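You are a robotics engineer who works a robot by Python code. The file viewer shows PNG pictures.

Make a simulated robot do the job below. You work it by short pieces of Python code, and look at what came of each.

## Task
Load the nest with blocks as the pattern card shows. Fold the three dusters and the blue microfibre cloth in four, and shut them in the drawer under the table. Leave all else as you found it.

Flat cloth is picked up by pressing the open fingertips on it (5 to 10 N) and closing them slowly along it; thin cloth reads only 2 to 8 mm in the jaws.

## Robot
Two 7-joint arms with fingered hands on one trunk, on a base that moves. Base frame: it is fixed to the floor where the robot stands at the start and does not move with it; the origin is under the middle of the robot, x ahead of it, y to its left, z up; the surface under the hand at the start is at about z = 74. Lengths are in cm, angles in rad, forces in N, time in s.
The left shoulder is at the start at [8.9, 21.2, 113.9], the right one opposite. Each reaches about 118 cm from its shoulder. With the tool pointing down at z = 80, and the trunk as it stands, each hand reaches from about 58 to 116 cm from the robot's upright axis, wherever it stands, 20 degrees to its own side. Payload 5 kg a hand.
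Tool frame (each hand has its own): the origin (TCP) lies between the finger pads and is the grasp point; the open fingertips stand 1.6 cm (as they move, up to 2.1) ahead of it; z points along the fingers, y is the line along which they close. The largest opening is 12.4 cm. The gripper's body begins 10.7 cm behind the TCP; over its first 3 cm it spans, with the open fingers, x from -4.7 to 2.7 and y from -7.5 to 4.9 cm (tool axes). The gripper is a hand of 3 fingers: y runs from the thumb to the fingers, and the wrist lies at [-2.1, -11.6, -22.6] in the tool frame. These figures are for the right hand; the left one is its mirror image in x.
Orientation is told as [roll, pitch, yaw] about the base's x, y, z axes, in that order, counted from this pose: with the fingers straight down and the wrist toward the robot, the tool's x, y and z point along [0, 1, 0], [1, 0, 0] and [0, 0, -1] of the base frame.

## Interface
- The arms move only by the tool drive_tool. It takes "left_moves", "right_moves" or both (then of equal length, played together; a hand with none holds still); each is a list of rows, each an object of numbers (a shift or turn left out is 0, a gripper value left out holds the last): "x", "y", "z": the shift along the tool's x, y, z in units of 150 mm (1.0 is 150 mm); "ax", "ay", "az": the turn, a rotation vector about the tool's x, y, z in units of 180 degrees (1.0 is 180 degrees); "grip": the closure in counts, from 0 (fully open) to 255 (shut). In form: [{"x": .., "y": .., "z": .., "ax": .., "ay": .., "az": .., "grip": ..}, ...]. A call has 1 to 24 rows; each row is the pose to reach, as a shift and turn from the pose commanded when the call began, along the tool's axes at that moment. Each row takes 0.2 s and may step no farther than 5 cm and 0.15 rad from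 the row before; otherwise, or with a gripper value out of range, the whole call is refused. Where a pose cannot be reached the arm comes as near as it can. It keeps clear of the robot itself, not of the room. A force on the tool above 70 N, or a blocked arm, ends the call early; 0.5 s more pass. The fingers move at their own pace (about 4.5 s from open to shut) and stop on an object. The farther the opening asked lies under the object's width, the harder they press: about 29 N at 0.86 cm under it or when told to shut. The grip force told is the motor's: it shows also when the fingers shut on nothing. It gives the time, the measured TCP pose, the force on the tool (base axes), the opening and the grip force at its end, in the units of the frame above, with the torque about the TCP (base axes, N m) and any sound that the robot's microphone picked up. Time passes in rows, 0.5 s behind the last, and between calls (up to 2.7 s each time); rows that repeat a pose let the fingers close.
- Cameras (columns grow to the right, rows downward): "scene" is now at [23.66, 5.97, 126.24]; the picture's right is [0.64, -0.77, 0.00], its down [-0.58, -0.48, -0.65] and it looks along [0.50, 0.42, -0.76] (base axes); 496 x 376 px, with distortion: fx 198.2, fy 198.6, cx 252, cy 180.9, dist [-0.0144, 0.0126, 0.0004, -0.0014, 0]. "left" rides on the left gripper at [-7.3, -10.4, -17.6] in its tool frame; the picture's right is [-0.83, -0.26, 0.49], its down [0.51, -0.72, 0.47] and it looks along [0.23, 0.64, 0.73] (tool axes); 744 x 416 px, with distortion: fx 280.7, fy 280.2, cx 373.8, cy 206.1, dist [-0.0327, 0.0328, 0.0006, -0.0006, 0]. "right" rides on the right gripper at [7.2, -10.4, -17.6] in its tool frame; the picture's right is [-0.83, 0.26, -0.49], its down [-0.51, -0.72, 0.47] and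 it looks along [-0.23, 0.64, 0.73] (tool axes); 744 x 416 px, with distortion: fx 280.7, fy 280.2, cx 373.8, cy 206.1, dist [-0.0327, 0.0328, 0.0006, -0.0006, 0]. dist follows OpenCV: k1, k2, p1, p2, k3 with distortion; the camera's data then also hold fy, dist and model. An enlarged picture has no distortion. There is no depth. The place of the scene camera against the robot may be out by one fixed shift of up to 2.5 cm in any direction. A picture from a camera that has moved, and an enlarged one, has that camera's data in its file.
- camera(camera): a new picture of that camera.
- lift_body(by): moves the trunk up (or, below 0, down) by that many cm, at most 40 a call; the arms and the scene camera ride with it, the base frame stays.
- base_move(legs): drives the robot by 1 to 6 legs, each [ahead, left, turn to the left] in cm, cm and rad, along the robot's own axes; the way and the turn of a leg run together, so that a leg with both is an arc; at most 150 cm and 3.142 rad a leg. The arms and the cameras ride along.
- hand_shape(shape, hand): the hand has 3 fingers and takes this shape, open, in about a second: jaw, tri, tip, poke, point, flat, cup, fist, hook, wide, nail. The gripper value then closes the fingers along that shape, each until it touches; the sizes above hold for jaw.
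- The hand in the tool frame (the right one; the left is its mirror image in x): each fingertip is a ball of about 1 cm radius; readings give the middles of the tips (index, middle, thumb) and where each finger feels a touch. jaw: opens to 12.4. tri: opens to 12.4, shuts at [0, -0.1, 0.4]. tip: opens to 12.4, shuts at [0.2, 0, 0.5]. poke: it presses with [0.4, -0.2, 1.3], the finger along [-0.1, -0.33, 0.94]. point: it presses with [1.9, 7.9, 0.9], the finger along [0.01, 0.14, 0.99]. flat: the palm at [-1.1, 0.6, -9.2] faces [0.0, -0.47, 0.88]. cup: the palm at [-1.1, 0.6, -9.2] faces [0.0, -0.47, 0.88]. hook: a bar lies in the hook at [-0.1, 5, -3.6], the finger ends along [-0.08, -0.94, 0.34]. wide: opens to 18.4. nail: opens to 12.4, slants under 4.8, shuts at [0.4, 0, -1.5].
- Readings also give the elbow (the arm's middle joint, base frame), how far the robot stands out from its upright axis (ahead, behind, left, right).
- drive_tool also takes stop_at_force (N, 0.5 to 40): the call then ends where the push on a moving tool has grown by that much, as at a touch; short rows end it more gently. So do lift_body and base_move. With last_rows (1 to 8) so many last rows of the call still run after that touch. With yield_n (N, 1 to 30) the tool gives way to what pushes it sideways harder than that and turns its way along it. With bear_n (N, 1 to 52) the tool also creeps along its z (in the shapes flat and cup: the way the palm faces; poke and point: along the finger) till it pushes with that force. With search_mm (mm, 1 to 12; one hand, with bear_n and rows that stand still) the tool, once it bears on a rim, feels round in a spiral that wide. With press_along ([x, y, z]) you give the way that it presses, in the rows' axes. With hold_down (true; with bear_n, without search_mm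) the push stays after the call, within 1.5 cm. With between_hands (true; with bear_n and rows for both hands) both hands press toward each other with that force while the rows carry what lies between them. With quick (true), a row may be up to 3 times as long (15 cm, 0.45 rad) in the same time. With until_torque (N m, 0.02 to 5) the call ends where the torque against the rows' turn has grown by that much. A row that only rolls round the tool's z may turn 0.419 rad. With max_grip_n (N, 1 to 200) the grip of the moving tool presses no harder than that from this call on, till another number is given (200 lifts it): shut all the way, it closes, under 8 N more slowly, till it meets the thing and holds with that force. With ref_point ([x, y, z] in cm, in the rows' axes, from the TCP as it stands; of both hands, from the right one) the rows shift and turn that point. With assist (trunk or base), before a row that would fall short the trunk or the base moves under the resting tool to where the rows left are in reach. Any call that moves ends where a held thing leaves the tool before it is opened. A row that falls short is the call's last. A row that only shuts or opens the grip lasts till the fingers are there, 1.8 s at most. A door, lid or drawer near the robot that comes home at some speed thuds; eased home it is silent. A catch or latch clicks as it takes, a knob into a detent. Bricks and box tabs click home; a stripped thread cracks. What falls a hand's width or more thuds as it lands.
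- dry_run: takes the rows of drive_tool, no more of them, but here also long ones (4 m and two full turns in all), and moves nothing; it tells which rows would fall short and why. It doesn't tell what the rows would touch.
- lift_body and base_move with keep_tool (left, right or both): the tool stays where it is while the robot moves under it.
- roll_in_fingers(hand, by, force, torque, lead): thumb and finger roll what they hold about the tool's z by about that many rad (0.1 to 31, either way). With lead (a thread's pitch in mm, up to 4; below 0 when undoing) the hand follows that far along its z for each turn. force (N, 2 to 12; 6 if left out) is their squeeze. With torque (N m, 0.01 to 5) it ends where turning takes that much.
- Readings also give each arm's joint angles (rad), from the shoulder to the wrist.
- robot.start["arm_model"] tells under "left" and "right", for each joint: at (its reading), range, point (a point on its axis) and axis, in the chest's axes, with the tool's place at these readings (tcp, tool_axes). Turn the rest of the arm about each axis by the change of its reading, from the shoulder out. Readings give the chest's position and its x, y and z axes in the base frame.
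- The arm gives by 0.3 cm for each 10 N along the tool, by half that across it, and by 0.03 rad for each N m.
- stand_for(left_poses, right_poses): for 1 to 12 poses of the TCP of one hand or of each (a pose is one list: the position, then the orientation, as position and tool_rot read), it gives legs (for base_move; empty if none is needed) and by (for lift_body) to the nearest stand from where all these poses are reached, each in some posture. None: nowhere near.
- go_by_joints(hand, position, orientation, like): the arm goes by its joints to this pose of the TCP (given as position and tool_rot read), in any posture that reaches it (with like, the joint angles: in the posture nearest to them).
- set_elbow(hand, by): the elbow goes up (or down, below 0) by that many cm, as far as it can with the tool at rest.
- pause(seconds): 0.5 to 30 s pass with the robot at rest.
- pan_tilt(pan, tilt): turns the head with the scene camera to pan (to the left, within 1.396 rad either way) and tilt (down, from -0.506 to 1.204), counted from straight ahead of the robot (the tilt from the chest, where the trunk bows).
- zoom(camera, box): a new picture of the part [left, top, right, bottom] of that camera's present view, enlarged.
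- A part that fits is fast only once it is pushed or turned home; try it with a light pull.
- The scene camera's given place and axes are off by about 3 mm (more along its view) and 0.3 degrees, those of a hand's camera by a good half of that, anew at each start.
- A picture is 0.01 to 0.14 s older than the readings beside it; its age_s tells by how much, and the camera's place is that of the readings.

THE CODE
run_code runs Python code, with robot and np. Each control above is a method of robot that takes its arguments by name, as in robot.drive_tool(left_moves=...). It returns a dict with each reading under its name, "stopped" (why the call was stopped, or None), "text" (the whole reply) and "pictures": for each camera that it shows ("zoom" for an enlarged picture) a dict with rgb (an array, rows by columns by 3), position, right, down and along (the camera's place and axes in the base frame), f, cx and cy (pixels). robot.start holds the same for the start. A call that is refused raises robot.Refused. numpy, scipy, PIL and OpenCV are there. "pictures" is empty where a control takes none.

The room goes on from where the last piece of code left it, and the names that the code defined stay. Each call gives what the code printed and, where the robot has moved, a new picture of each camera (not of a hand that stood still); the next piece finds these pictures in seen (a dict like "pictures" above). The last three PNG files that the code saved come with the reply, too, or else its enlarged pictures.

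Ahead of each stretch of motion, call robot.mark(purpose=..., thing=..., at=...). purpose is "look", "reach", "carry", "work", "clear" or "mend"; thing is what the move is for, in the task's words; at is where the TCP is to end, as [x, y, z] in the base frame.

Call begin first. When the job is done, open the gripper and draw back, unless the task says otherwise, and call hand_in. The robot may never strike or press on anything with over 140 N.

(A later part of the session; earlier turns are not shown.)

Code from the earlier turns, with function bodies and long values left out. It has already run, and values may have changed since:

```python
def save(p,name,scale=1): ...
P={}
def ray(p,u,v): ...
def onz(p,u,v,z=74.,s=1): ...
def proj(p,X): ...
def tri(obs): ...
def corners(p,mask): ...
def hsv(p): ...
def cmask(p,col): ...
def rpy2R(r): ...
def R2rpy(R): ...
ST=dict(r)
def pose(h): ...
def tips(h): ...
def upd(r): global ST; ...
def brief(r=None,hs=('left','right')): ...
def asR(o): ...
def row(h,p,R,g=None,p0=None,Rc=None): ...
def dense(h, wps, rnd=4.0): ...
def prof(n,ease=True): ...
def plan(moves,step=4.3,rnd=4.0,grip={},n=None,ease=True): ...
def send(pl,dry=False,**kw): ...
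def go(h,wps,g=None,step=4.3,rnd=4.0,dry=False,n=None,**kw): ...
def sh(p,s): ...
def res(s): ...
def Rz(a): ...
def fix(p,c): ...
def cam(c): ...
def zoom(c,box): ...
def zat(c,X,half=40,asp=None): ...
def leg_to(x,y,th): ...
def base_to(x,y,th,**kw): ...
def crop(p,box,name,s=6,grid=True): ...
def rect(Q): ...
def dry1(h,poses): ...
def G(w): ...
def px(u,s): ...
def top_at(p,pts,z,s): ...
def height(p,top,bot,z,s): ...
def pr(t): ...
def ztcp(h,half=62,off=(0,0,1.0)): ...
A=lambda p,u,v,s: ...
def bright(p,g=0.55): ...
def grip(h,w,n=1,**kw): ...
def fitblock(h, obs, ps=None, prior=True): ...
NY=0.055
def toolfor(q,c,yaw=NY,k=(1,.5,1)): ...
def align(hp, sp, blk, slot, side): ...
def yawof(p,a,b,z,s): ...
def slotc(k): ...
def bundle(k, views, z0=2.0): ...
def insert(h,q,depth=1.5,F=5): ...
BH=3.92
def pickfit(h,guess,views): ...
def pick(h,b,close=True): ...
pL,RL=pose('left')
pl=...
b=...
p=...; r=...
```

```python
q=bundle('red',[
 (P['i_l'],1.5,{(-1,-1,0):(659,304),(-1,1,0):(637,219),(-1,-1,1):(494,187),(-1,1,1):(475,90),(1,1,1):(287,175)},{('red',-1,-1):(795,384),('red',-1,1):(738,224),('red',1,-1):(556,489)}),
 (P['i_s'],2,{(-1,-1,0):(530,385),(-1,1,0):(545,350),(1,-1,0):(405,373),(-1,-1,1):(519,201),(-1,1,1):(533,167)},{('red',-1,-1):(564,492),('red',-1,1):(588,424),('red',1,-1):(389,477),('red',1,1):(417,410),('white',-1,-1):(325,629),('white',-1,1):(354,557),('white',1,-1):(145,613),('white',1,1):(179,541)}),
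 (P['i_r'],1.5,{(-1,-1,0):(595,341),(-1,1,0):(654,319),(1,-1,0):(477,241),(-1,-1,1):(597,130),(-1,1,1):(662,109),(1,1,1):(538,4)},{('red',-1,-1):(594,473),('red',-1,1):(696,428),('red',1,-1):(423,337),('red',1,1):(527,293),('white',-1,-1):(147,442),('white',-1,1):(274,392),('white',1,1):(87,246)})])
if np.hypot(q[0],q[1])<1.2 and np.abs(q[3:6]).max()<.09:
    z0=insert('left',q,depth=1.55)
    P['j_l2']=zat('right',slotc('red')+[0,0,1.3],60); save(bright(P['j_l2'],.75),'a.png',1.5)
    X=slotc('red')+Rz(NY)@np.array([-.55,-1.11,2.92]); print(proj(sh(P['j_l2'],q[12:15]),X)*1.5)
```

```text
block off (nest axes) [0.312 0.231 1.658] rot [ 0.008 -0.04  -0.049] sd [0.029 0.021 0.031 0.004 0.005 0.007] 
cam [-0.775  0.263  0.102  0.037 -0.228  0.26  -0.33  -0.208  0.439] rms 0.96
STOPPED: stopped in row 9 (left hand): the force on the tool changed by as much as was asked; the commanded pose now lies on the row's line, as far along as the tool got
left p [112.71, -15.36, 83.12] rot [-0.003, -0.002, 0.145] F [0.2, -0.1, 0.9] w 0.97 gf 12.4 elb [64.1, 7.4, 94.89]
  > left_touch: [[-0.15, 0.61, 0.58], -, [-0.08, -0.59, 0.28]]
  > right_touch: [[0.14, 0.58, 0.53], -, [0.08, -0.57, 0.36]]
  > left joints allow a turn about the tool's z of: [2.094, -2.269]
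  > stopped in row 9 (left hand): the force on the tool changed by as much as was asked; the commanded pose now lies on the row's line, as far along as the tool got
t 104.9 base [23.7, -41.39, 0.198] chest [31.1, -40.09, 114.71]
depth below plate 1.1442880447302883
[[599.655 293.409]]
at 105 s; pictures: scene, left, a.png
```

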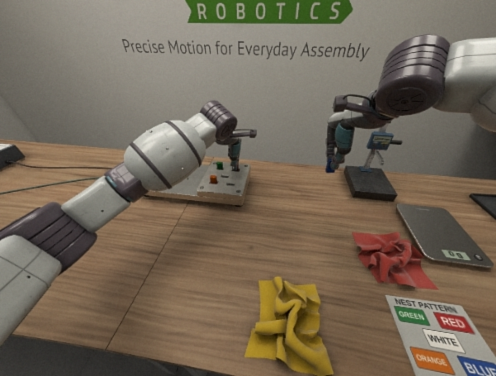

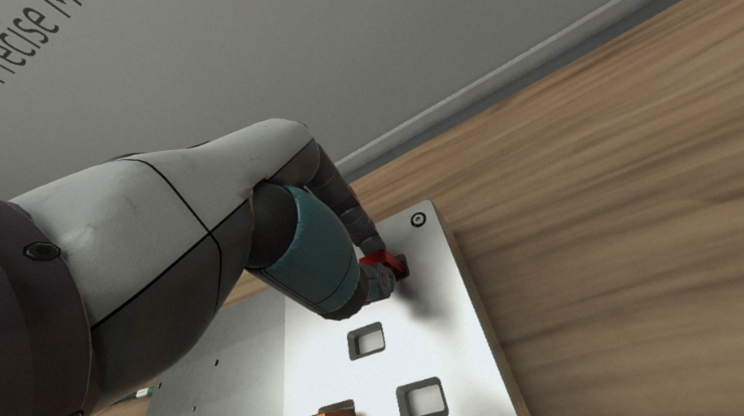

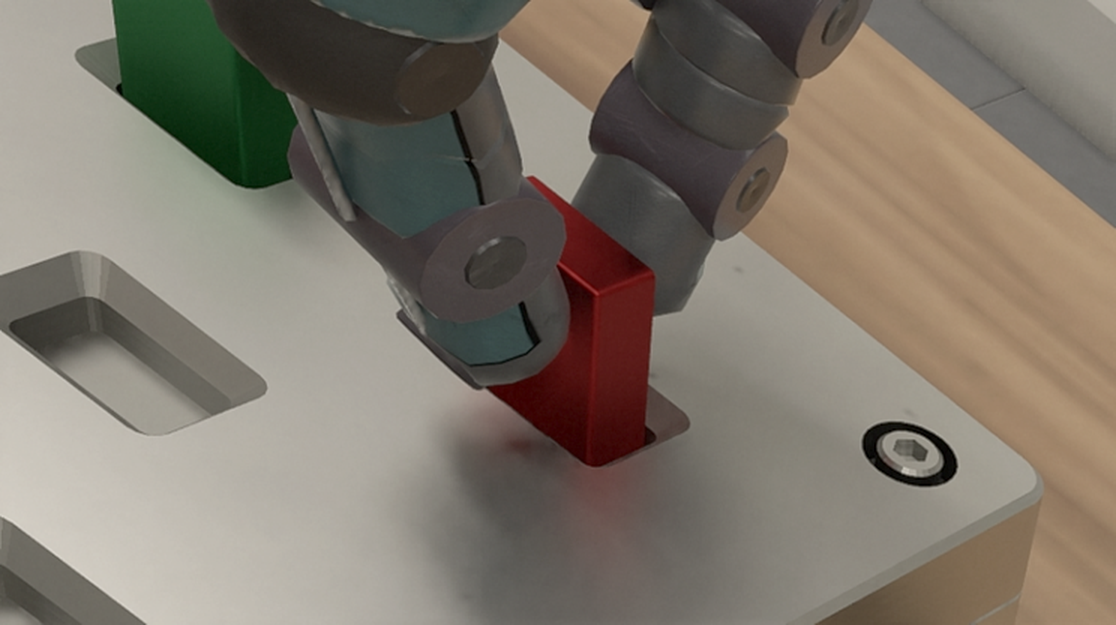

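```python
robot.mark(purpose='clear',thing='red block',at=[85,4,93])
r=grip('left',2.5,1); print(r['left_width'])
pL,RL=pose('left')
p=slotc('blue')+[.7,.4,4.5]; R=rpy2R([-.01,0.015,0.01])
robot.mark(purpose='carry',thing='blue block',at=list(p-[0,0,2.7]))
pl=plan({'left':[(pL+[0,0,8],None),([85,4,93],[0,0,.05])],'right':[([99,-38,96],R),(p+[0,-3,4.5],R),(p,R)]},step=3.6,rnd=2.5)
r=send(pl); brief()
X=slotc('blue')+[0,0,1.3]
P['j_r']=ztcp('right',75,(0,0,3.5)); save(bright(P['j_r'],.75),'a.png',1.5)
P['j_s']=zat('scene',X,22); save(bright(P['j_s'],.75),'b.png',2)
P['j_l']=zat('left',X,60); save(bright(P['j_l'],.75),'c.png',1.5)
```

```text
2.69
left p [85.05, 3.95, 93.0] rot [-0.002, 0.0, 0.049] F [0.0, -0.1, 0.3] w 2.69 gf 0.1 elb [36.81, 27.02, 102.69]
right p [103.84, -15.5, 85.83] rot [-0.007, 0.012, 0.005] F [0.5, 0.0, -0.1] w 0.7 gf 11.8 elb [84.61, -59.69, 119.31]
  > right_touch: [[0.1, 0.63, 0.45], -, [0.06, -0.62, 0.42]]
  > left joints allow a turn about the tool's z of: [3.665, -2.269]
  > right joints allow a turn about the tool's z of: [2.094, -3.142]
t 109.7 base [23.7, -41.39, 0.198] chest [31.15, -40.1, 114.61]
at 110 s; pictures: scene, right, left, a.png, b.png, c.png
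```

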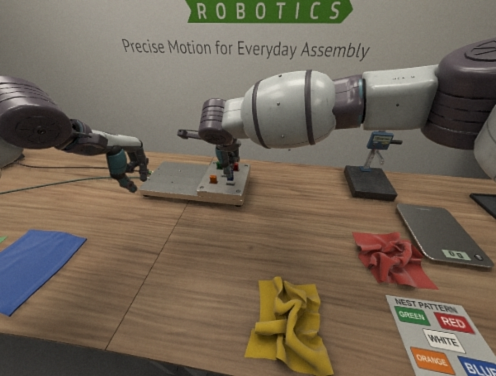

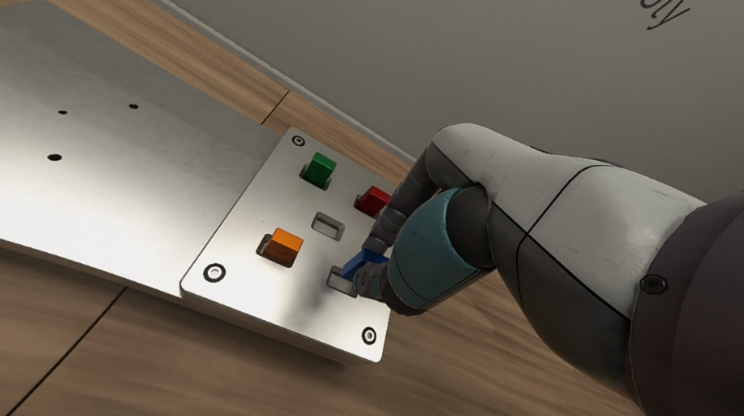

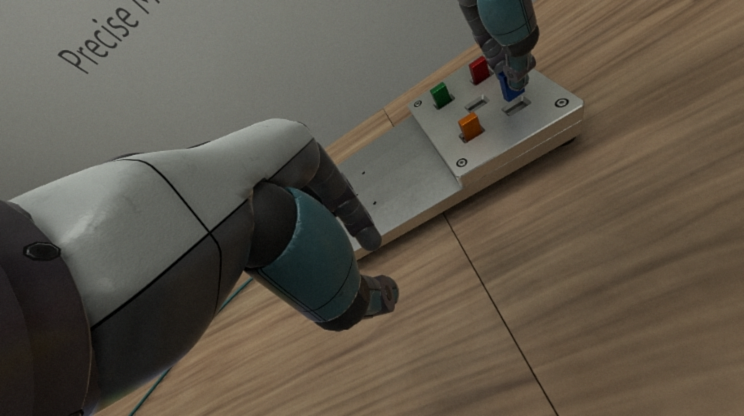

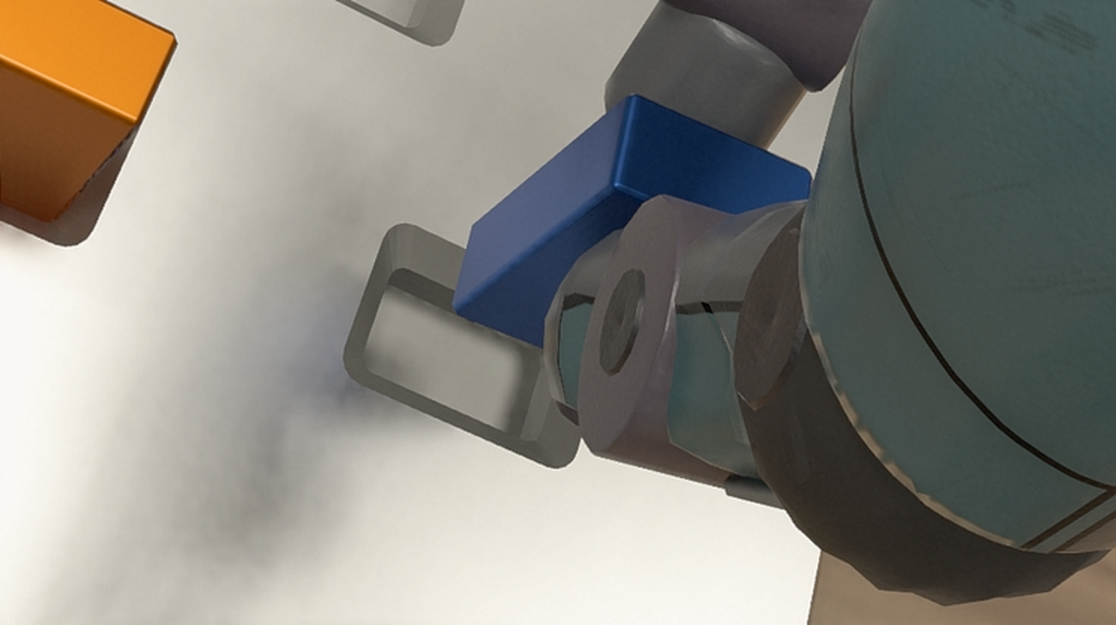

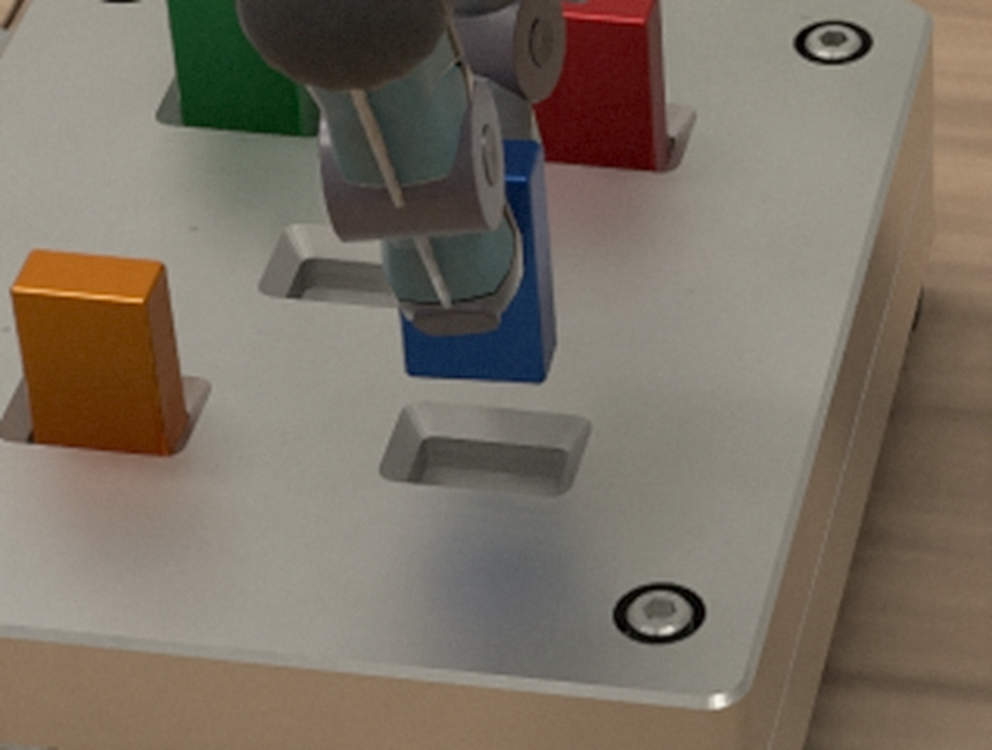

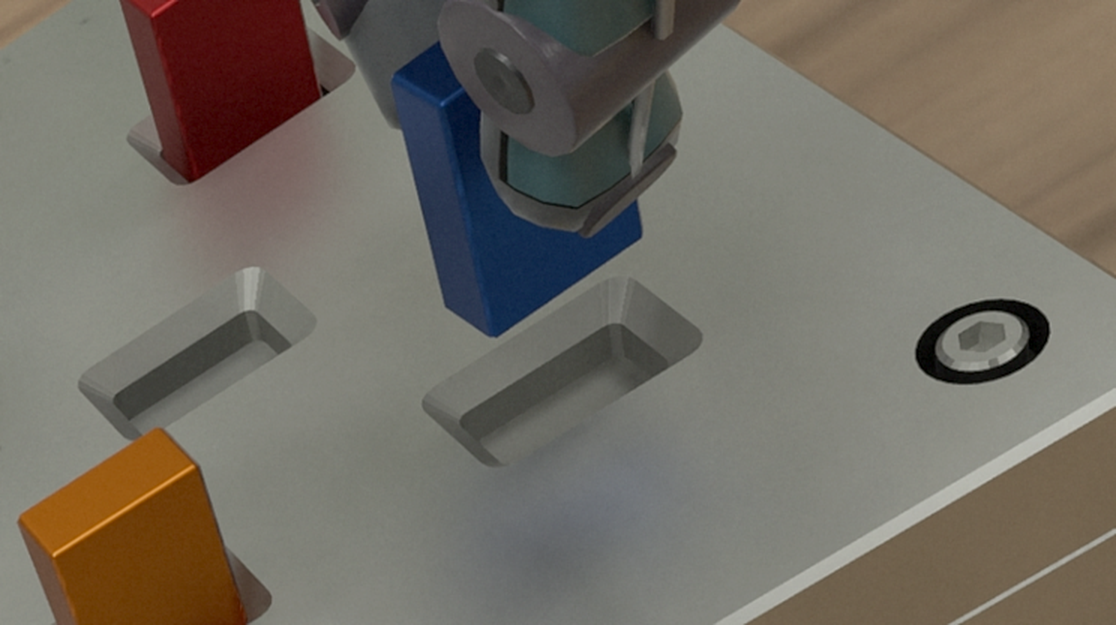

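```python
q=bundle('blue',[
 (P['j_r'],1.5,{(1,1,1):(633,92),(1,-1,1):(615,186),(-1,1,1):(812,172),(1,1,0):(470,228),(1,-1,0):(451,310)},{('blue',1,1):(392,216),('blue',1,-1):(336,370),('blue',-1,-1):(571,476),('white',-1,-1):(446,53)}),
 (P['j_s'],2,{(-1,-1,0):(546,382),(-1,1,0):(558,344),(1,-1,0):(405,375),(-1,-1,1):(529,178),(-1,1,1):(542,141)},{('blue',-1,-1):(567,497),('blue',-1,1):(596,417),('blue',1,-1):(375,481),('blue',1,1):(406,400),('white',1,-1):(254,295),('white',1,1):(288,222)}),
 (P['j_l'],1.5,{(1,-1,0):(493,339),(1,1,0):(445,304),(-1,-1,0):(644,236),(1,-1,1):(441,105),(1,1,1):(391,76)},{('blue',1,-1):(496,473),('blue',1,1):(415,403),('blue',-1,-1):(711,341),('blue',-1,1):(622,270),('white',1,1):(72,383),('white',-1,1):(253,261),('white',-1,-1):(324,324)})])
if np.hypot(q[0],q[1])<1.2 and np.abs(q[3:6]).max()<.09:
    z0=insert('right',q,depth=1.55)
    P['j_l2']=zat('left',slotc('blue')+[0,0,1.3],60); save(bright(P['j_l2'],.75),'a.png',1.5)
    X=slotc('blue')+Rz(NY)@np.array([-.55,1.11,2.92]); print(proj(sh(P['j_l2'],q[12:15]),X)*1.5)
```

```text
block off (nest axes) [ 0.093 -0.049  1.736] rot [-0.013  0.031  0.054] sd [0.025 0.013 0.025 0.004 0.005 0.008] 
cam [-0.715 -0.599  0.743  0.052 -0.241  0.193 -0.323 -0.033 -0.042] rms 0.9
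STOPPED: stopped in row 9 (right hand): the force on the tool changed by as much as was asked; the commanded pose now lies on the row's line, as far along as the tool got
right p [103.56, -15.45, 82.98] rot [0.005, -0.018, -0.046] F [0.6, 0.1, 0.3] w 0.74 gf 12.0 elb [84.7, -59.11, 117.71]
  > right_touch: [[0.25, 0.59, 0.57], -, [0.07, -0.56, 0.42]]
  > right joints allow a turn about the tool's z of: [1.92, -3.84]
  > stopped in row 9 (right hand): the force on the tool changed by as much as was asked; the commanded pose now lies on the row's line, as far along as the tool got
t 112.3 base [23.7, -41.39, 0.198] chest [31.12, -40.07, 114.71]
depth below plate 1.1132164064562318
[[470.643 276.719]]
at 112 s; pictures: scene, right, a.png
```

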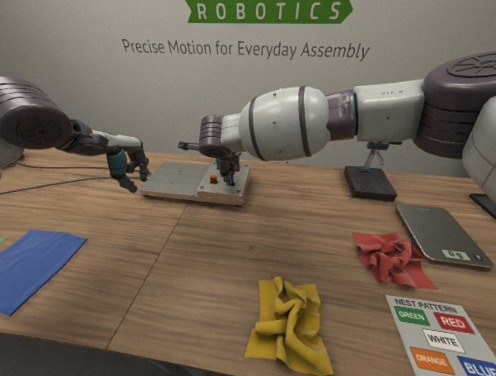

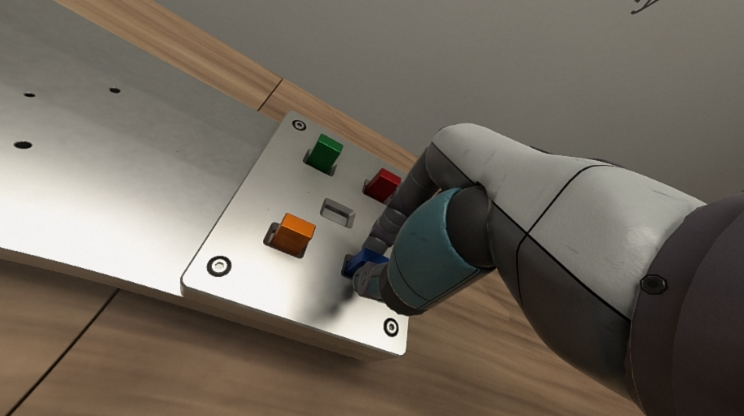

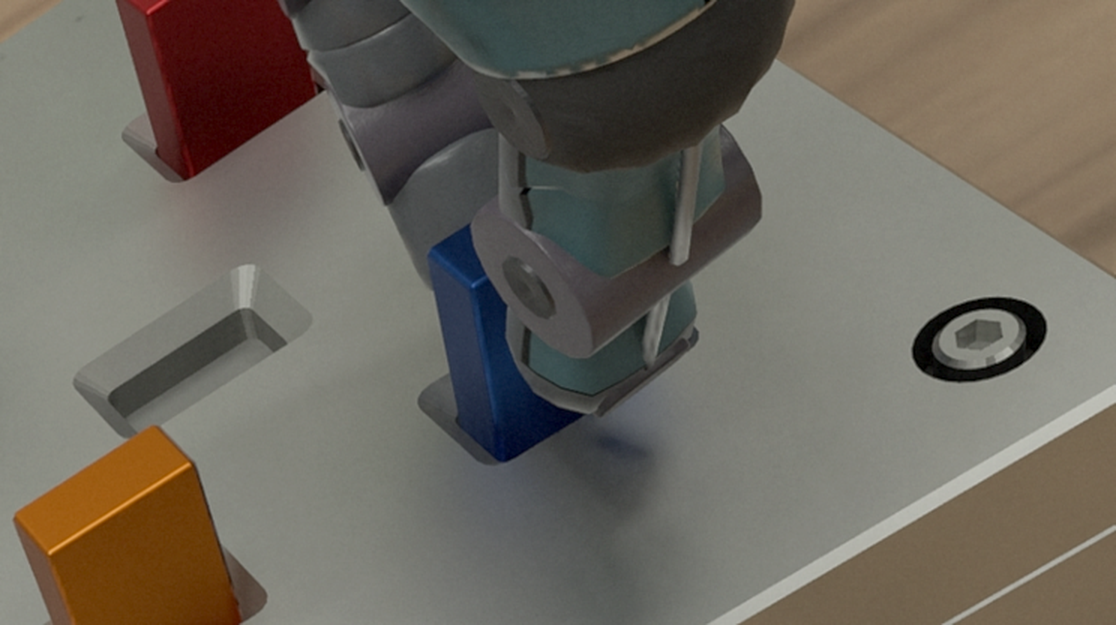

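```python
robot.mark(purpose='clear',thing='blue block',at=[98,-46,98])
r=grip('right',2.6,1); print(r['right_width'])
p,R=pose('right')
r=go('right',[(p+[0,0,8],None),([98,-46,98],[0,0,.4])],step=4,rnd=3); brief(hs=['right'])
if r['right_elbow'][2]>110:
    robot.mark(purpose='reach',thing='white block',at=[117.4,-119.5,78.3])
    r=base_to(28.4,-96.1,-.22); brief()
    r=go('left',[([113,-108,91],[0,0,.1]),([117.4,-119.4,86],[0,0,.24]),([117.4,-119.4,82],None)],g=G(2.0),step=3.6,rnd=2); brief(hs=['left']); print(r['left_fingertips'])
    X=[118.3,-119.4,79.5]
    P['k_l']=ztcp('left',85,(0,0,2)); save(bright(P['k_l'],.75),'a.png',1.5)
    P['k_r']=zat('right',X,60); save(bright(P['k_r'],.75),'b.png',1.5)
    P['k_s']=zat('scene',X,22); save(bright(P['k_s'],.75),'c.png',2)
    print('tips',proj(P['k_l'],tips('left'))*1.5, proj(P['k_r'],tips('left'))*1.5, proj(P['k_s'],tips('left'))*2)
```

```text
2.61
right p [98.05, -46.04, 97.99] rot [0.005, -0.002, 0.405] F [0.5, -0.1, -0.1] w 2.61 gf 0.1 elb [70.72, -93.3, 122.61]
  > right joints allow a turn about the tool's z of: [2.443, -3.665]
t 117.0 base [23.69, -41.39, 0.198] chest [31.12, -40.07, 114.7]
left p [103.01, -79.17, 93.01] rot [-0.002, 0.0, -0.365] F [-0.1, -0.4, 0.4] w 2.69 gf 0.1 elb [68.0, -38.59, 102.69]
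right p [94.83, -130.22, 97.93] rot [0.007, 0.0, -0.011] F [0.0, -0.1, -0.1] w 2.61 gf 0.1 elb [50.8, -162.49, 122.6]
t 122.2 base [28.59, -95.97, -0.214] chest [35.94, -97.9, 114.72]
left p [117.35, -119.3, 82.01] rot [0.002, 0.003, 0.239] F [0.0, -0.4, 0.5] w 2.11 gf 0.1 elb [86.2, -81.3, 95.3]
  > left joints allow a turn about the tool's z of: [2.443, -1.396]
t 125.7 base [28.59, -95.95, -0.214] chest [35.89, -97.81, 114.81]
[[-0.23, 2.0, 0.53], [1.33, -0.37, -5.67], [0.01, -2.07, 0.45]]
tips [[471.36  127.342]
 [ 74.302 165.234]
 [544.996 432.24 ]] [[597.68  198.684]
 [600.082   0.957]
 [541.995 354.163]] [[460.319 255.017]
 [461.523  42.426]
 [562.056 375.247]]
at 126 s; pictures: scene, right, left, a.png, b.png, c.png
```

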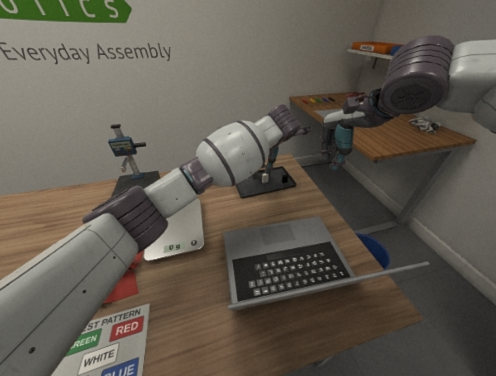

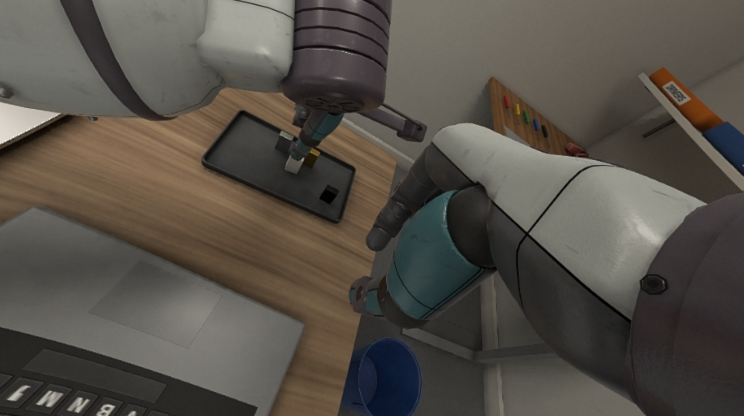

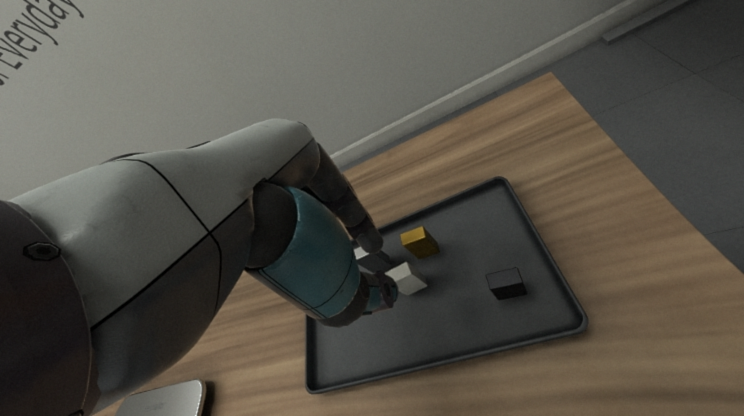

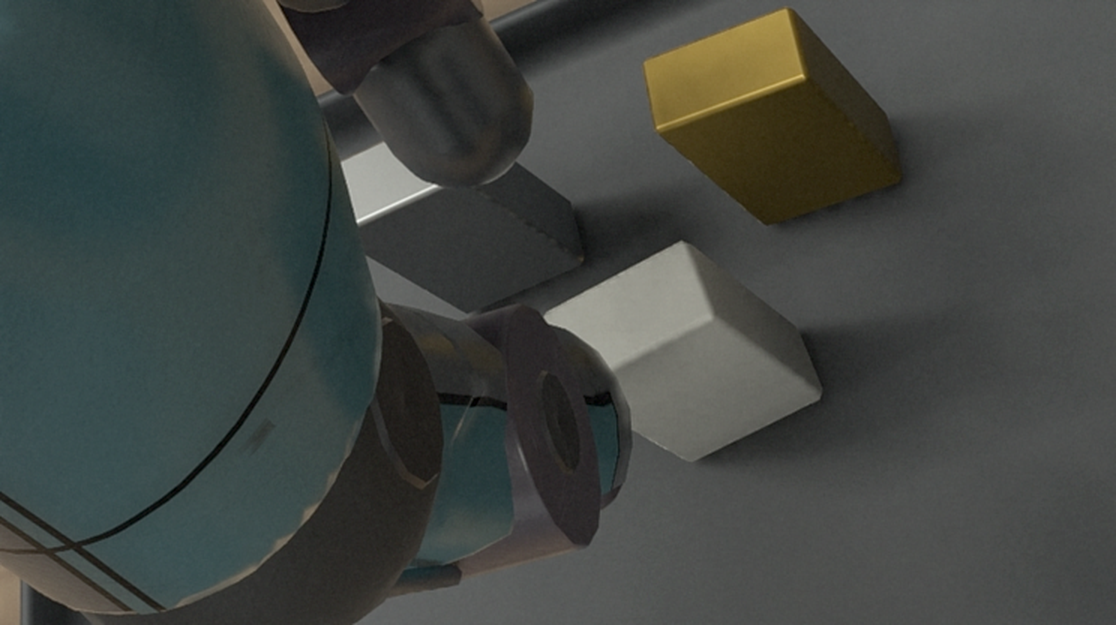

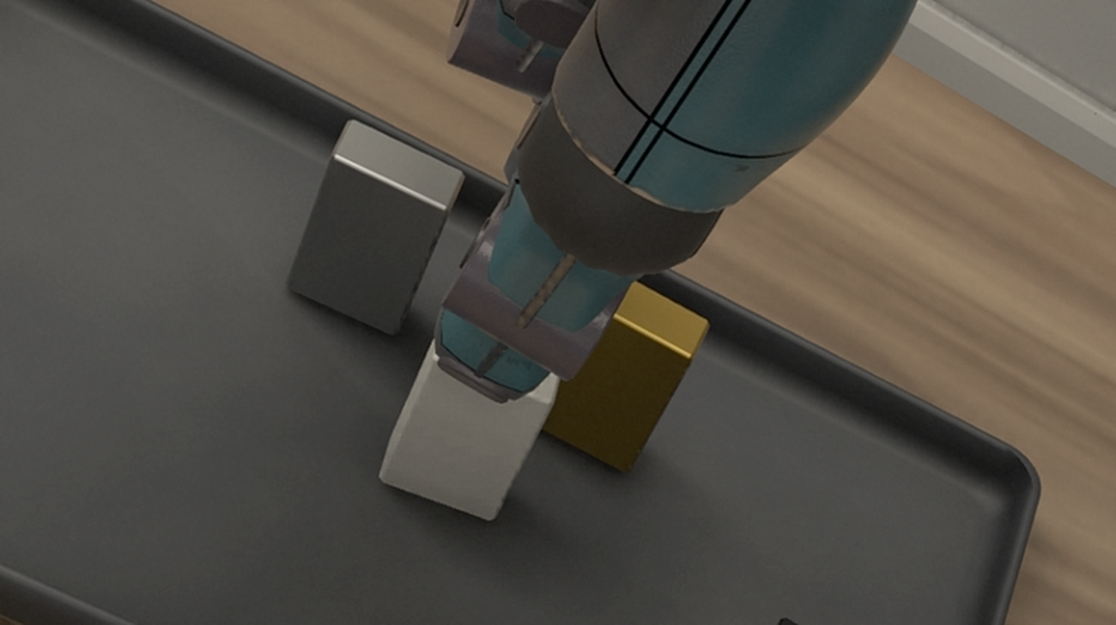

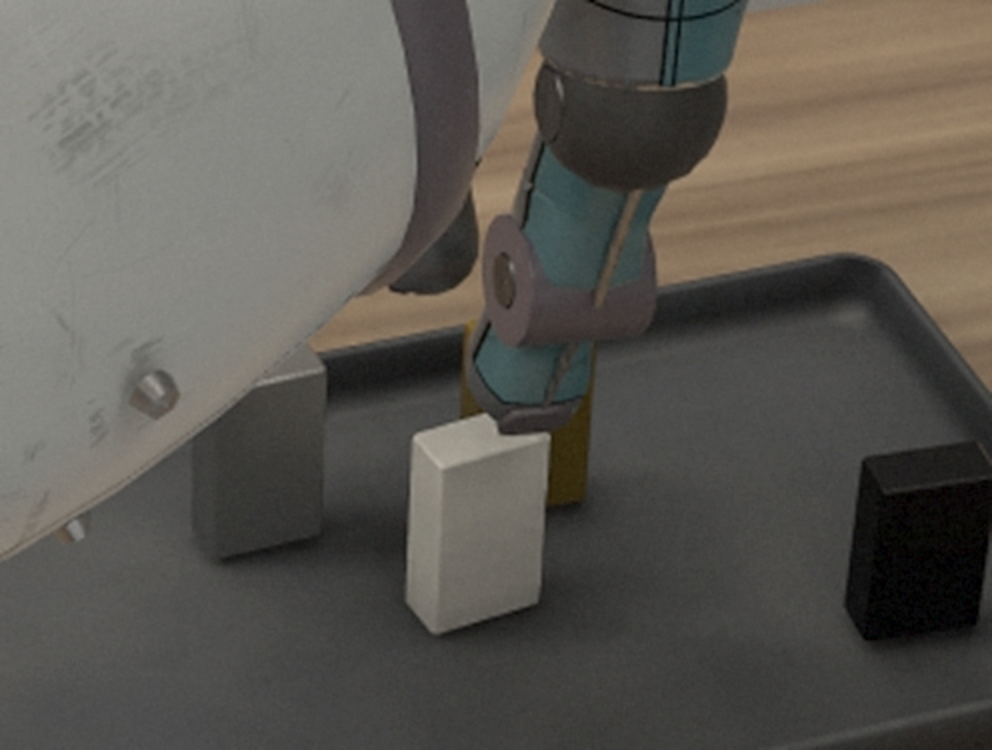

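```python
b=pickfit('left',[117.4,-119.4,78.4,.22],[
 (P['k_l'],1.5,{(-1,-1,1):(715,317),(-1,1,1):(685,238),(-1,-1,0):(824,397),(1,-1,0):(692,463)},{0:(456,109),2:(534,412)}),
 (P['k_r'],1.5,{(1,-1,0):(378,480),(-1,-1,0):(495,522),(-1,-1,1):(552,405)},{2:(497,340)}),
 (P['k_s'],2,{(1,-1,1):(442,470),(-1,-1,1):(551,437),(1,1,1):(411,436),(1,-1,0):(436,635),(-1,-1,0):(541,601)},{0:(426,242),2:(528,366)})])
pp=sh(P['k_l'],[-.19,-.05,0.0])
gold=top_at(pp,[(657,133),(806,78),(792,5),(642,60)],b[2],1.5); print(gold)
print('gray near right',onz(pp,px(585,1.5),px(261,1.5),b[2]-BH), onz(pp,px(472,1.5),px(315,1.5),b[2]-BH))
R=rpy2R([0,0,b[3]+.02]); p=b[:3]+R@np.array([.15,.03,.3]); print(p, p+R@np.array(ST['left_fingertips'][0]))
```

```text
top centre [ 117.463 -119.686   78.524] yaw 0.23820688292942932 sd [0.052 0.03  0.065 0.009] 
cam [-0.066  0.041 -0.338 -0.268 -0.78   0.308 -0.383 -0.526 -0.011] rms 0.97
[array([ 119.896, -120.385,   78.524]), array([ 120.052, -122.584,   78.524]), array([ 121.177, -122.573,   78.524]), array([ 121.057, -120.299,   78.524])]
gray near right [ 120.13  -117.332   74.604] [ 119.736 -115.231   74.604]
[ 117.454 -119.533   78.224] [ 119.446 -119.245   77.694]
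at 126 s; pictures: none, as the robot has not moved
```

```python
b2=b.copy(); b2[:3]+=[-.13,.22,.1]
pick('left',b2)
save(bright(zat('right',X,60),.75),'a.png',1.5); save(bright(ztcp('left',85,(0,0,1)),.75),'b.png',1.5)
```

```text
left p [117.35, -119.31, 78.25] rot [-0.002, 0.0, 0.259] F [-0.2, -0.2, 0.7] w 2.11 gf 0.0 elb [85.39, -81.5, 93.51]
  > left joints allow a turn about the tool's z of: [2.443, -1.396]
t 127.6 base [28.59, -95.95, -0.214] chest [35.89, -97.79, 114.81]
left p [117.36, -119.3, 78.27] rot [-0.002, 0.0, 0.259] F [-0.2, -0.4, 0.6] w 0.66 gf 12.6 elb [85.39, -81.5, 93.51]
  > left_mean force: [-0.09, -0.22, 0.61]
  > left_touch: [[-0.16, 0.64, 0.52], -, [0.06, -0.52, 0.38]]
  > right_mean force: [0.14, -0.18, 0.04]
  > left joints allow a turn about the tool's z of: [2.443, -1.396]
t 129.4 base [28.59, -95.95, -0.214] chest [35.89, -97.79, 114.81]
at 129 s; pictures: scene, left, a.png, b.png
```

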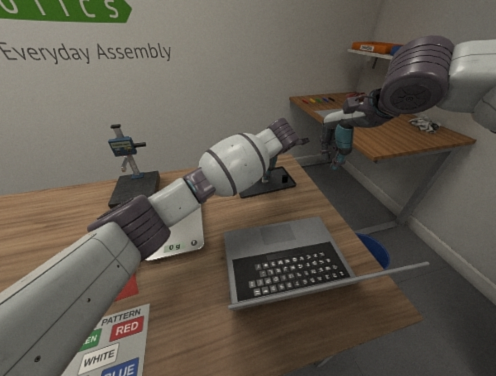

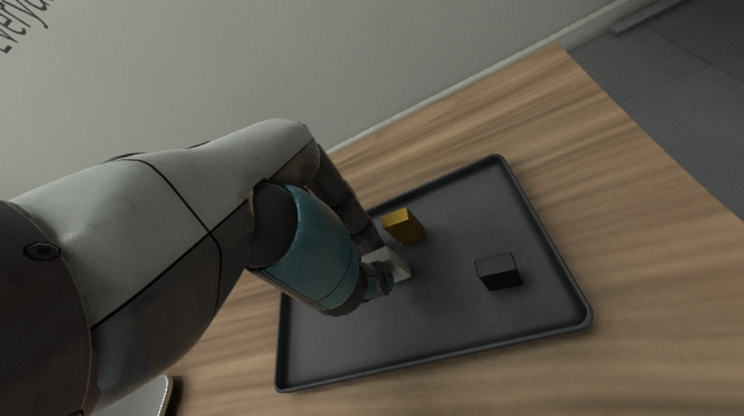

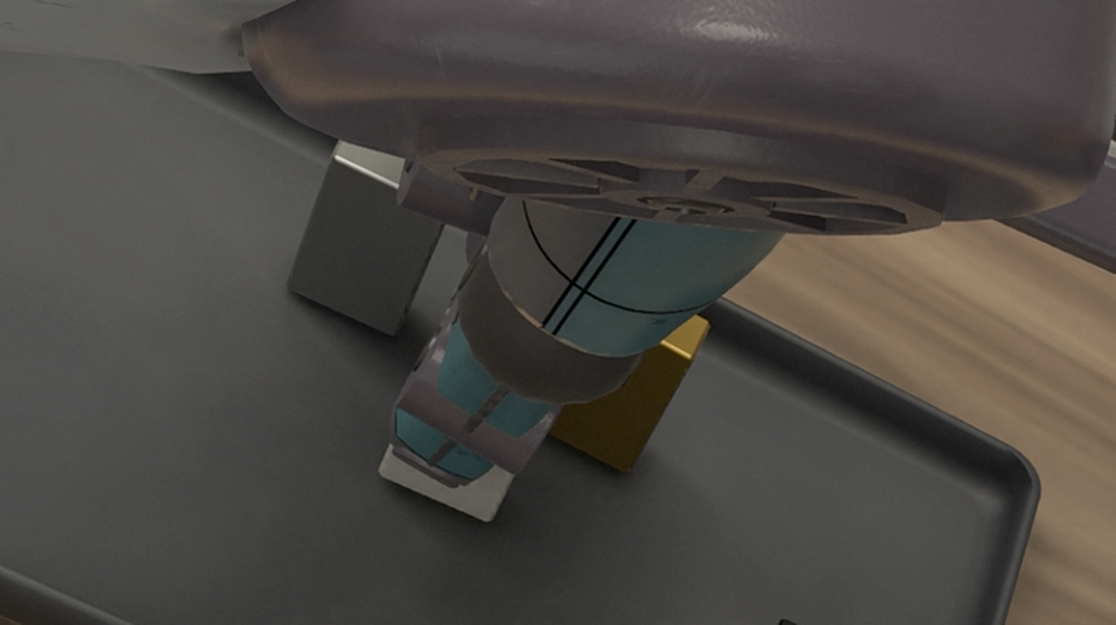

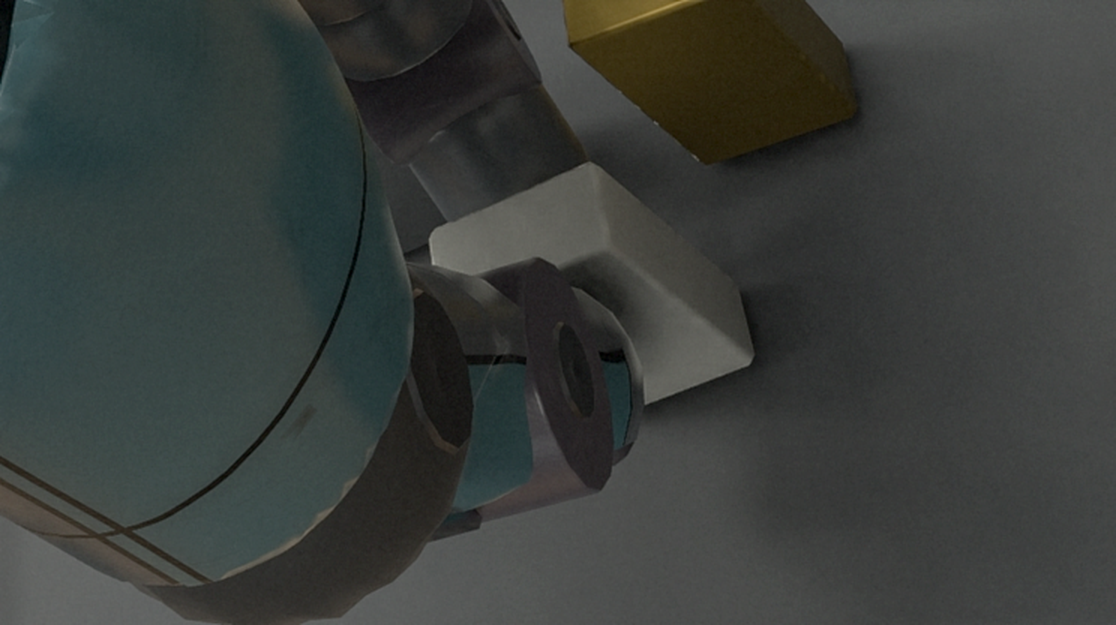

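```python
robot.mark(purpose='carry',thing='white block',at=list(slotc('white')+[0.8,.35,1.9]))
p,R=pose('left')
r=go('left',[(p+[0,0,11],None),([102,-84,92],[0,0,-.3])],step=3.6,rnd=2.5); brief(hs=['left'])
save(bright(zat('scene',[118,-119,77],40),.8),'t.png',2)
r=base_to(24,-42,.2); brief()
p=slotc('white')+[.85,.4,4.7]; R=rpy2R([0,-.02,.11])
r=go('left',[(p+[-7,3,6],R),(p+[0,0,5],R),(p,R)],step=3.6,rnd=1.5); brief(hs=['left'])
X=slotc('white')+[0,0,1.3]
P['i_l']=ztcp('left',75,(0,0,3.5)); save(bright(P['i_l'],.75),'a.png',1.5)
P['i_s']=zat('scene',X,22); save(bright(P['i_s'],.75),'b.png',2)
P['i_r']=zat('right',X,60); save(bright(P['i_r'],.75),'c.png',1.5)
```

```text
left p [101.95, -84.1, 92.04] rot [0.0, -0.007, -0.3] F [0.0, -0.3, 0.0] w 0.7 gf 12.4 elb [71.22, -41.9, 100.0]
  > left_touch: [[-0.2, 0.69, 0.53], -, [-0.11, -0.57, 0.46]]
  > left joints allow a turn about the tool's z of: [3.84, -2.094]
t 132.9 base [28.59, -95.95, -0.214] chest [35.93, -97.81, 114.71]
left p [85.97, -1.68, 92.03] rot [0.0, -0.006, 0.119] F [0.0, 0.0, 0.2] w 0.7 gf 12.0 elb [40.81, 24.3, 99.99]
right p [98.17, -46.68, 97.99] rot [0.005, 0.0, 0.408] F [0.3, 0.0, 0.1] w 2.61 gf 0.0 elb [71.2, -94.11, 122.61]
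  > left_touch: [[-0.23, 0.7, 0.48], -, [-0.12, -0.52, 0.45]]
t 138.6 base [24.13, -42.39, 0.2] chest [31.24, -41.08, 114.71]
left p [108.17, -12.14, 86.04] rot [0.001, -0.017, 0.108] F [0.2, -0.3, 0.8] w 0.7 gf 12.2 elb [60.11, 10.99, 95.1]
  > left_touch: [[-0.2, 0.68, 0.5], -, [-0.12, -0.57, 0.37]]
  > left joints allow a turn about the tool's z of: [3.316, -2.443]
t 141.0 base [24.13, -42.38, 0.2] chest [31.25, -41.13, 114.73]
at 141 s; pictures: scene, right, left, a.png, b.png, c.png
```

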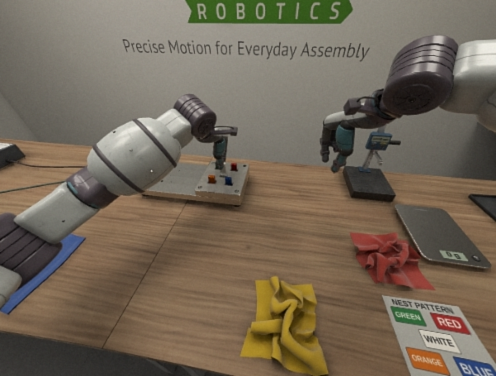

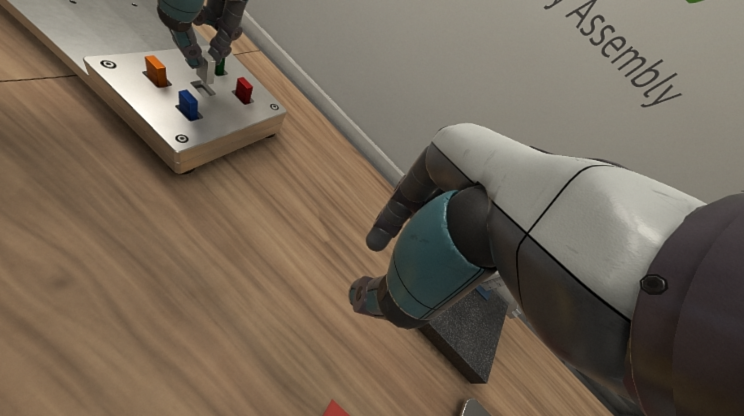

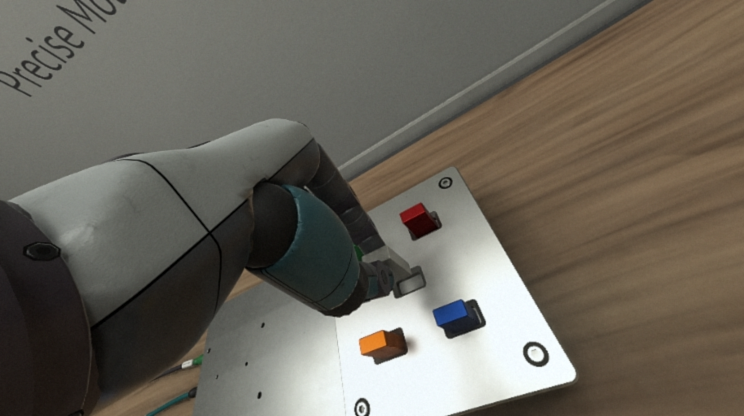

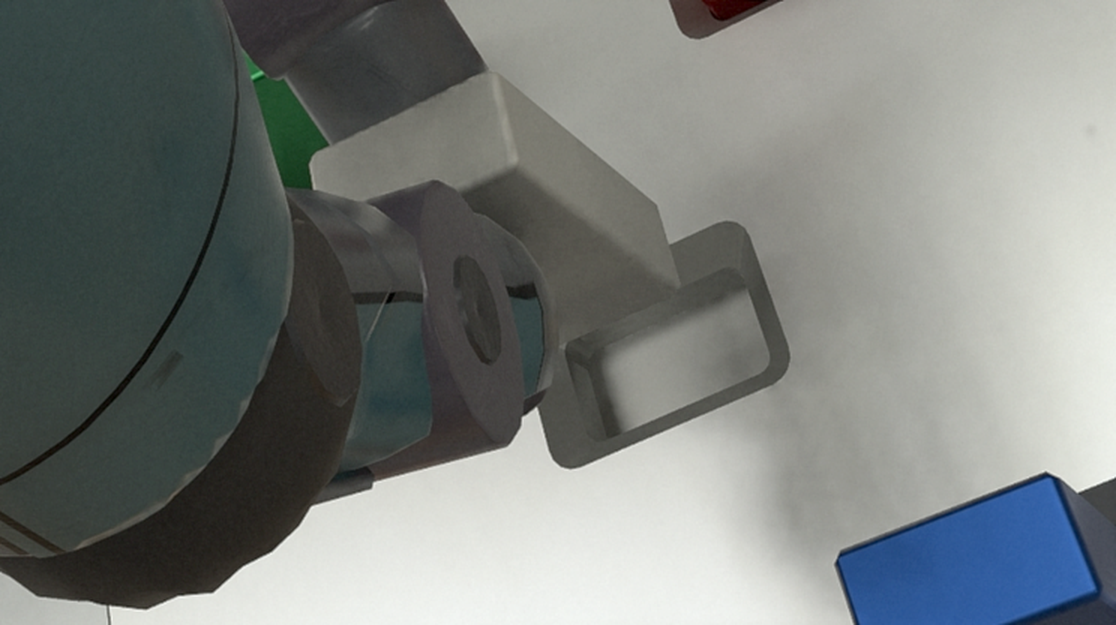

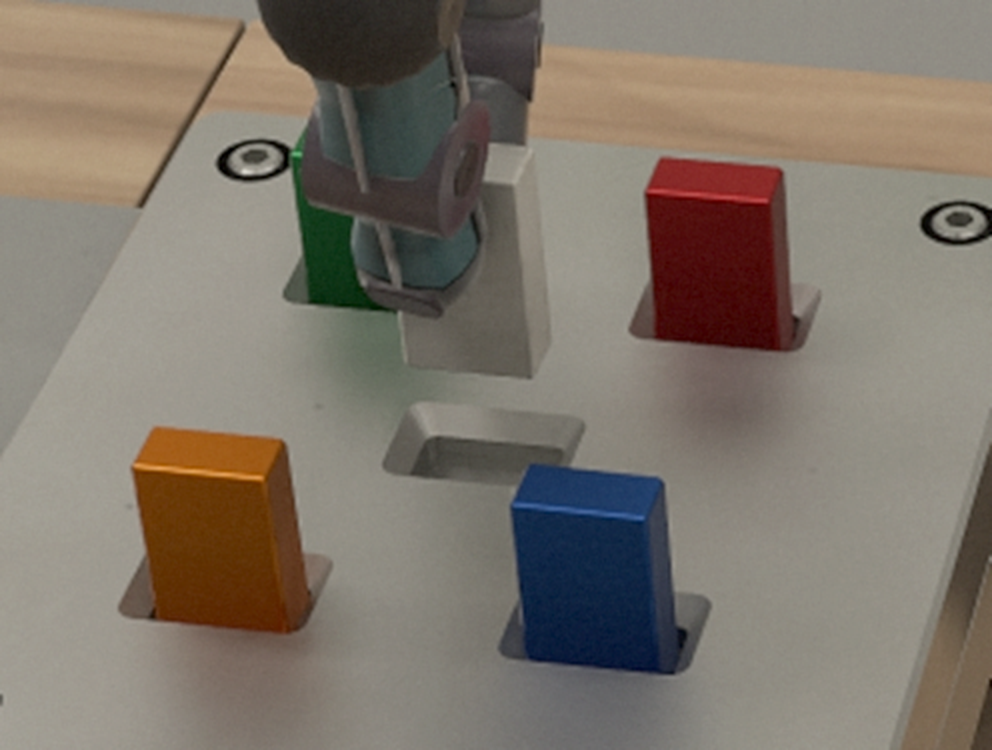

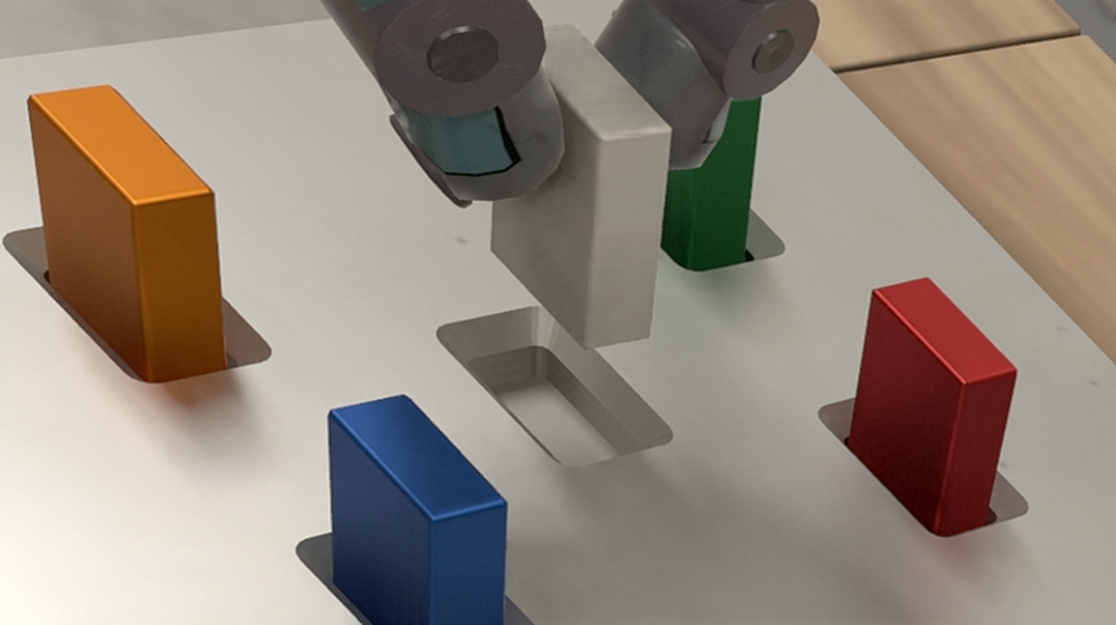

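```python
q=bundle('white',[
 (P['i_l'],1.5,{(-1,-1,0):(682,289),(-1,1,0):(657,205),(-1,-1,1):(518,165),(-1,1,1):(497,68),(1,1,1):(308,154)},{('white',-1,-1):(797,375),('white',-1,1):(741,214),('white',1,-1):(558,475),('red',1,-1):(685,45)}),
 (P['i_s'],2,{(-1,-1,0):(533,378),(-1,1,0):(552,341),(1,-1,0):(405,366),(-1,-1,1):(516,182),(-1,1,1):(533,147)},{('white',-1,1):(589,417),('white',1,-1):(380,473),('white',1,1):(413,400),('red',1,-1):(625,336),('red',-1,-1):(798,352),('red',-1,1):(826,286),('orange',1,-1):(113,616),('orange',-1,-1):(297,633),('blue',-1,1):(716,595),('blue',1,-1):(494,657)}),
 (P['i_r'],1.5,{(-1,-1,0):(586,349),(-1,1,0):(651,337),(1,-1,0):(490,248),(-1,-1,1):(601,140),(-1,1,1):(672,129),(1,1,1):(573,24)},{('white',-1,-1):(563,470),('white',-1,1):(680,441),('white',1,-1):(430,326),('orange',-1,1):(278,358),('red',-1,1):(1035,512),('red',1,-1):(813,409)})])
if np.hypot(q[0],q[1])<1.2 and np.abs(q[3:6]).max()<.09:
    z0=insert('left',q,depth=1.55)
    P['j_l2']=zat('right',slotc('white')+[0,0,1.3],60); save(bright(P['j_l2'],.75),'a.png',1.5)
    X=slotc('white')+Rz(NY)@np.array([-.55,-1.11,2.92]); print(proj(sh(P['j_l2'],q[12:15]),X)*1.5)
```

```text
block off (nest axes) [0.17  0.011 1.772] rot [ 0.012  0.003 -0.021] sd [0.023 0.019 0.026 0.004 0.004 0.007] 
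cam [-0.682  0.225  0.013  0.015 -0.251  0.221 -0.415 -0.369  0.542] rms 1.01
STOPPED: stopped in row 9 (left hand): the force on the tool changed by as much as was asked; the commanded pose now lies on the row's line, as far along as the tool got
left p [107.99, -12.11, 83.13] rot [-0.012, -0.021, 0.129] F [-0.2, -0.9, 2.6] w 0.7 gf 12.1 elb [59.31, 10.81, 93.5]
  > left_touch: [[-0.15, 0.67, 0.47], -, [-0.16, -0.55, 0.43]]
  > left joints allow a turn about the tool's z of: [3.316, -2.443]
  > stopped in row 9 (left hand): the force on the tool changed by as much as was asked; the commanded pose now lies on the row's line, as far along as the tool got
t 143.8 base [24.13, -42.38, 0.2] chest [31.21, -41.13, 114.73]
depth below plate 1.137656751135978
[[583.117 294.826]]
at 144 s; pictures: scene, left, a.png
```

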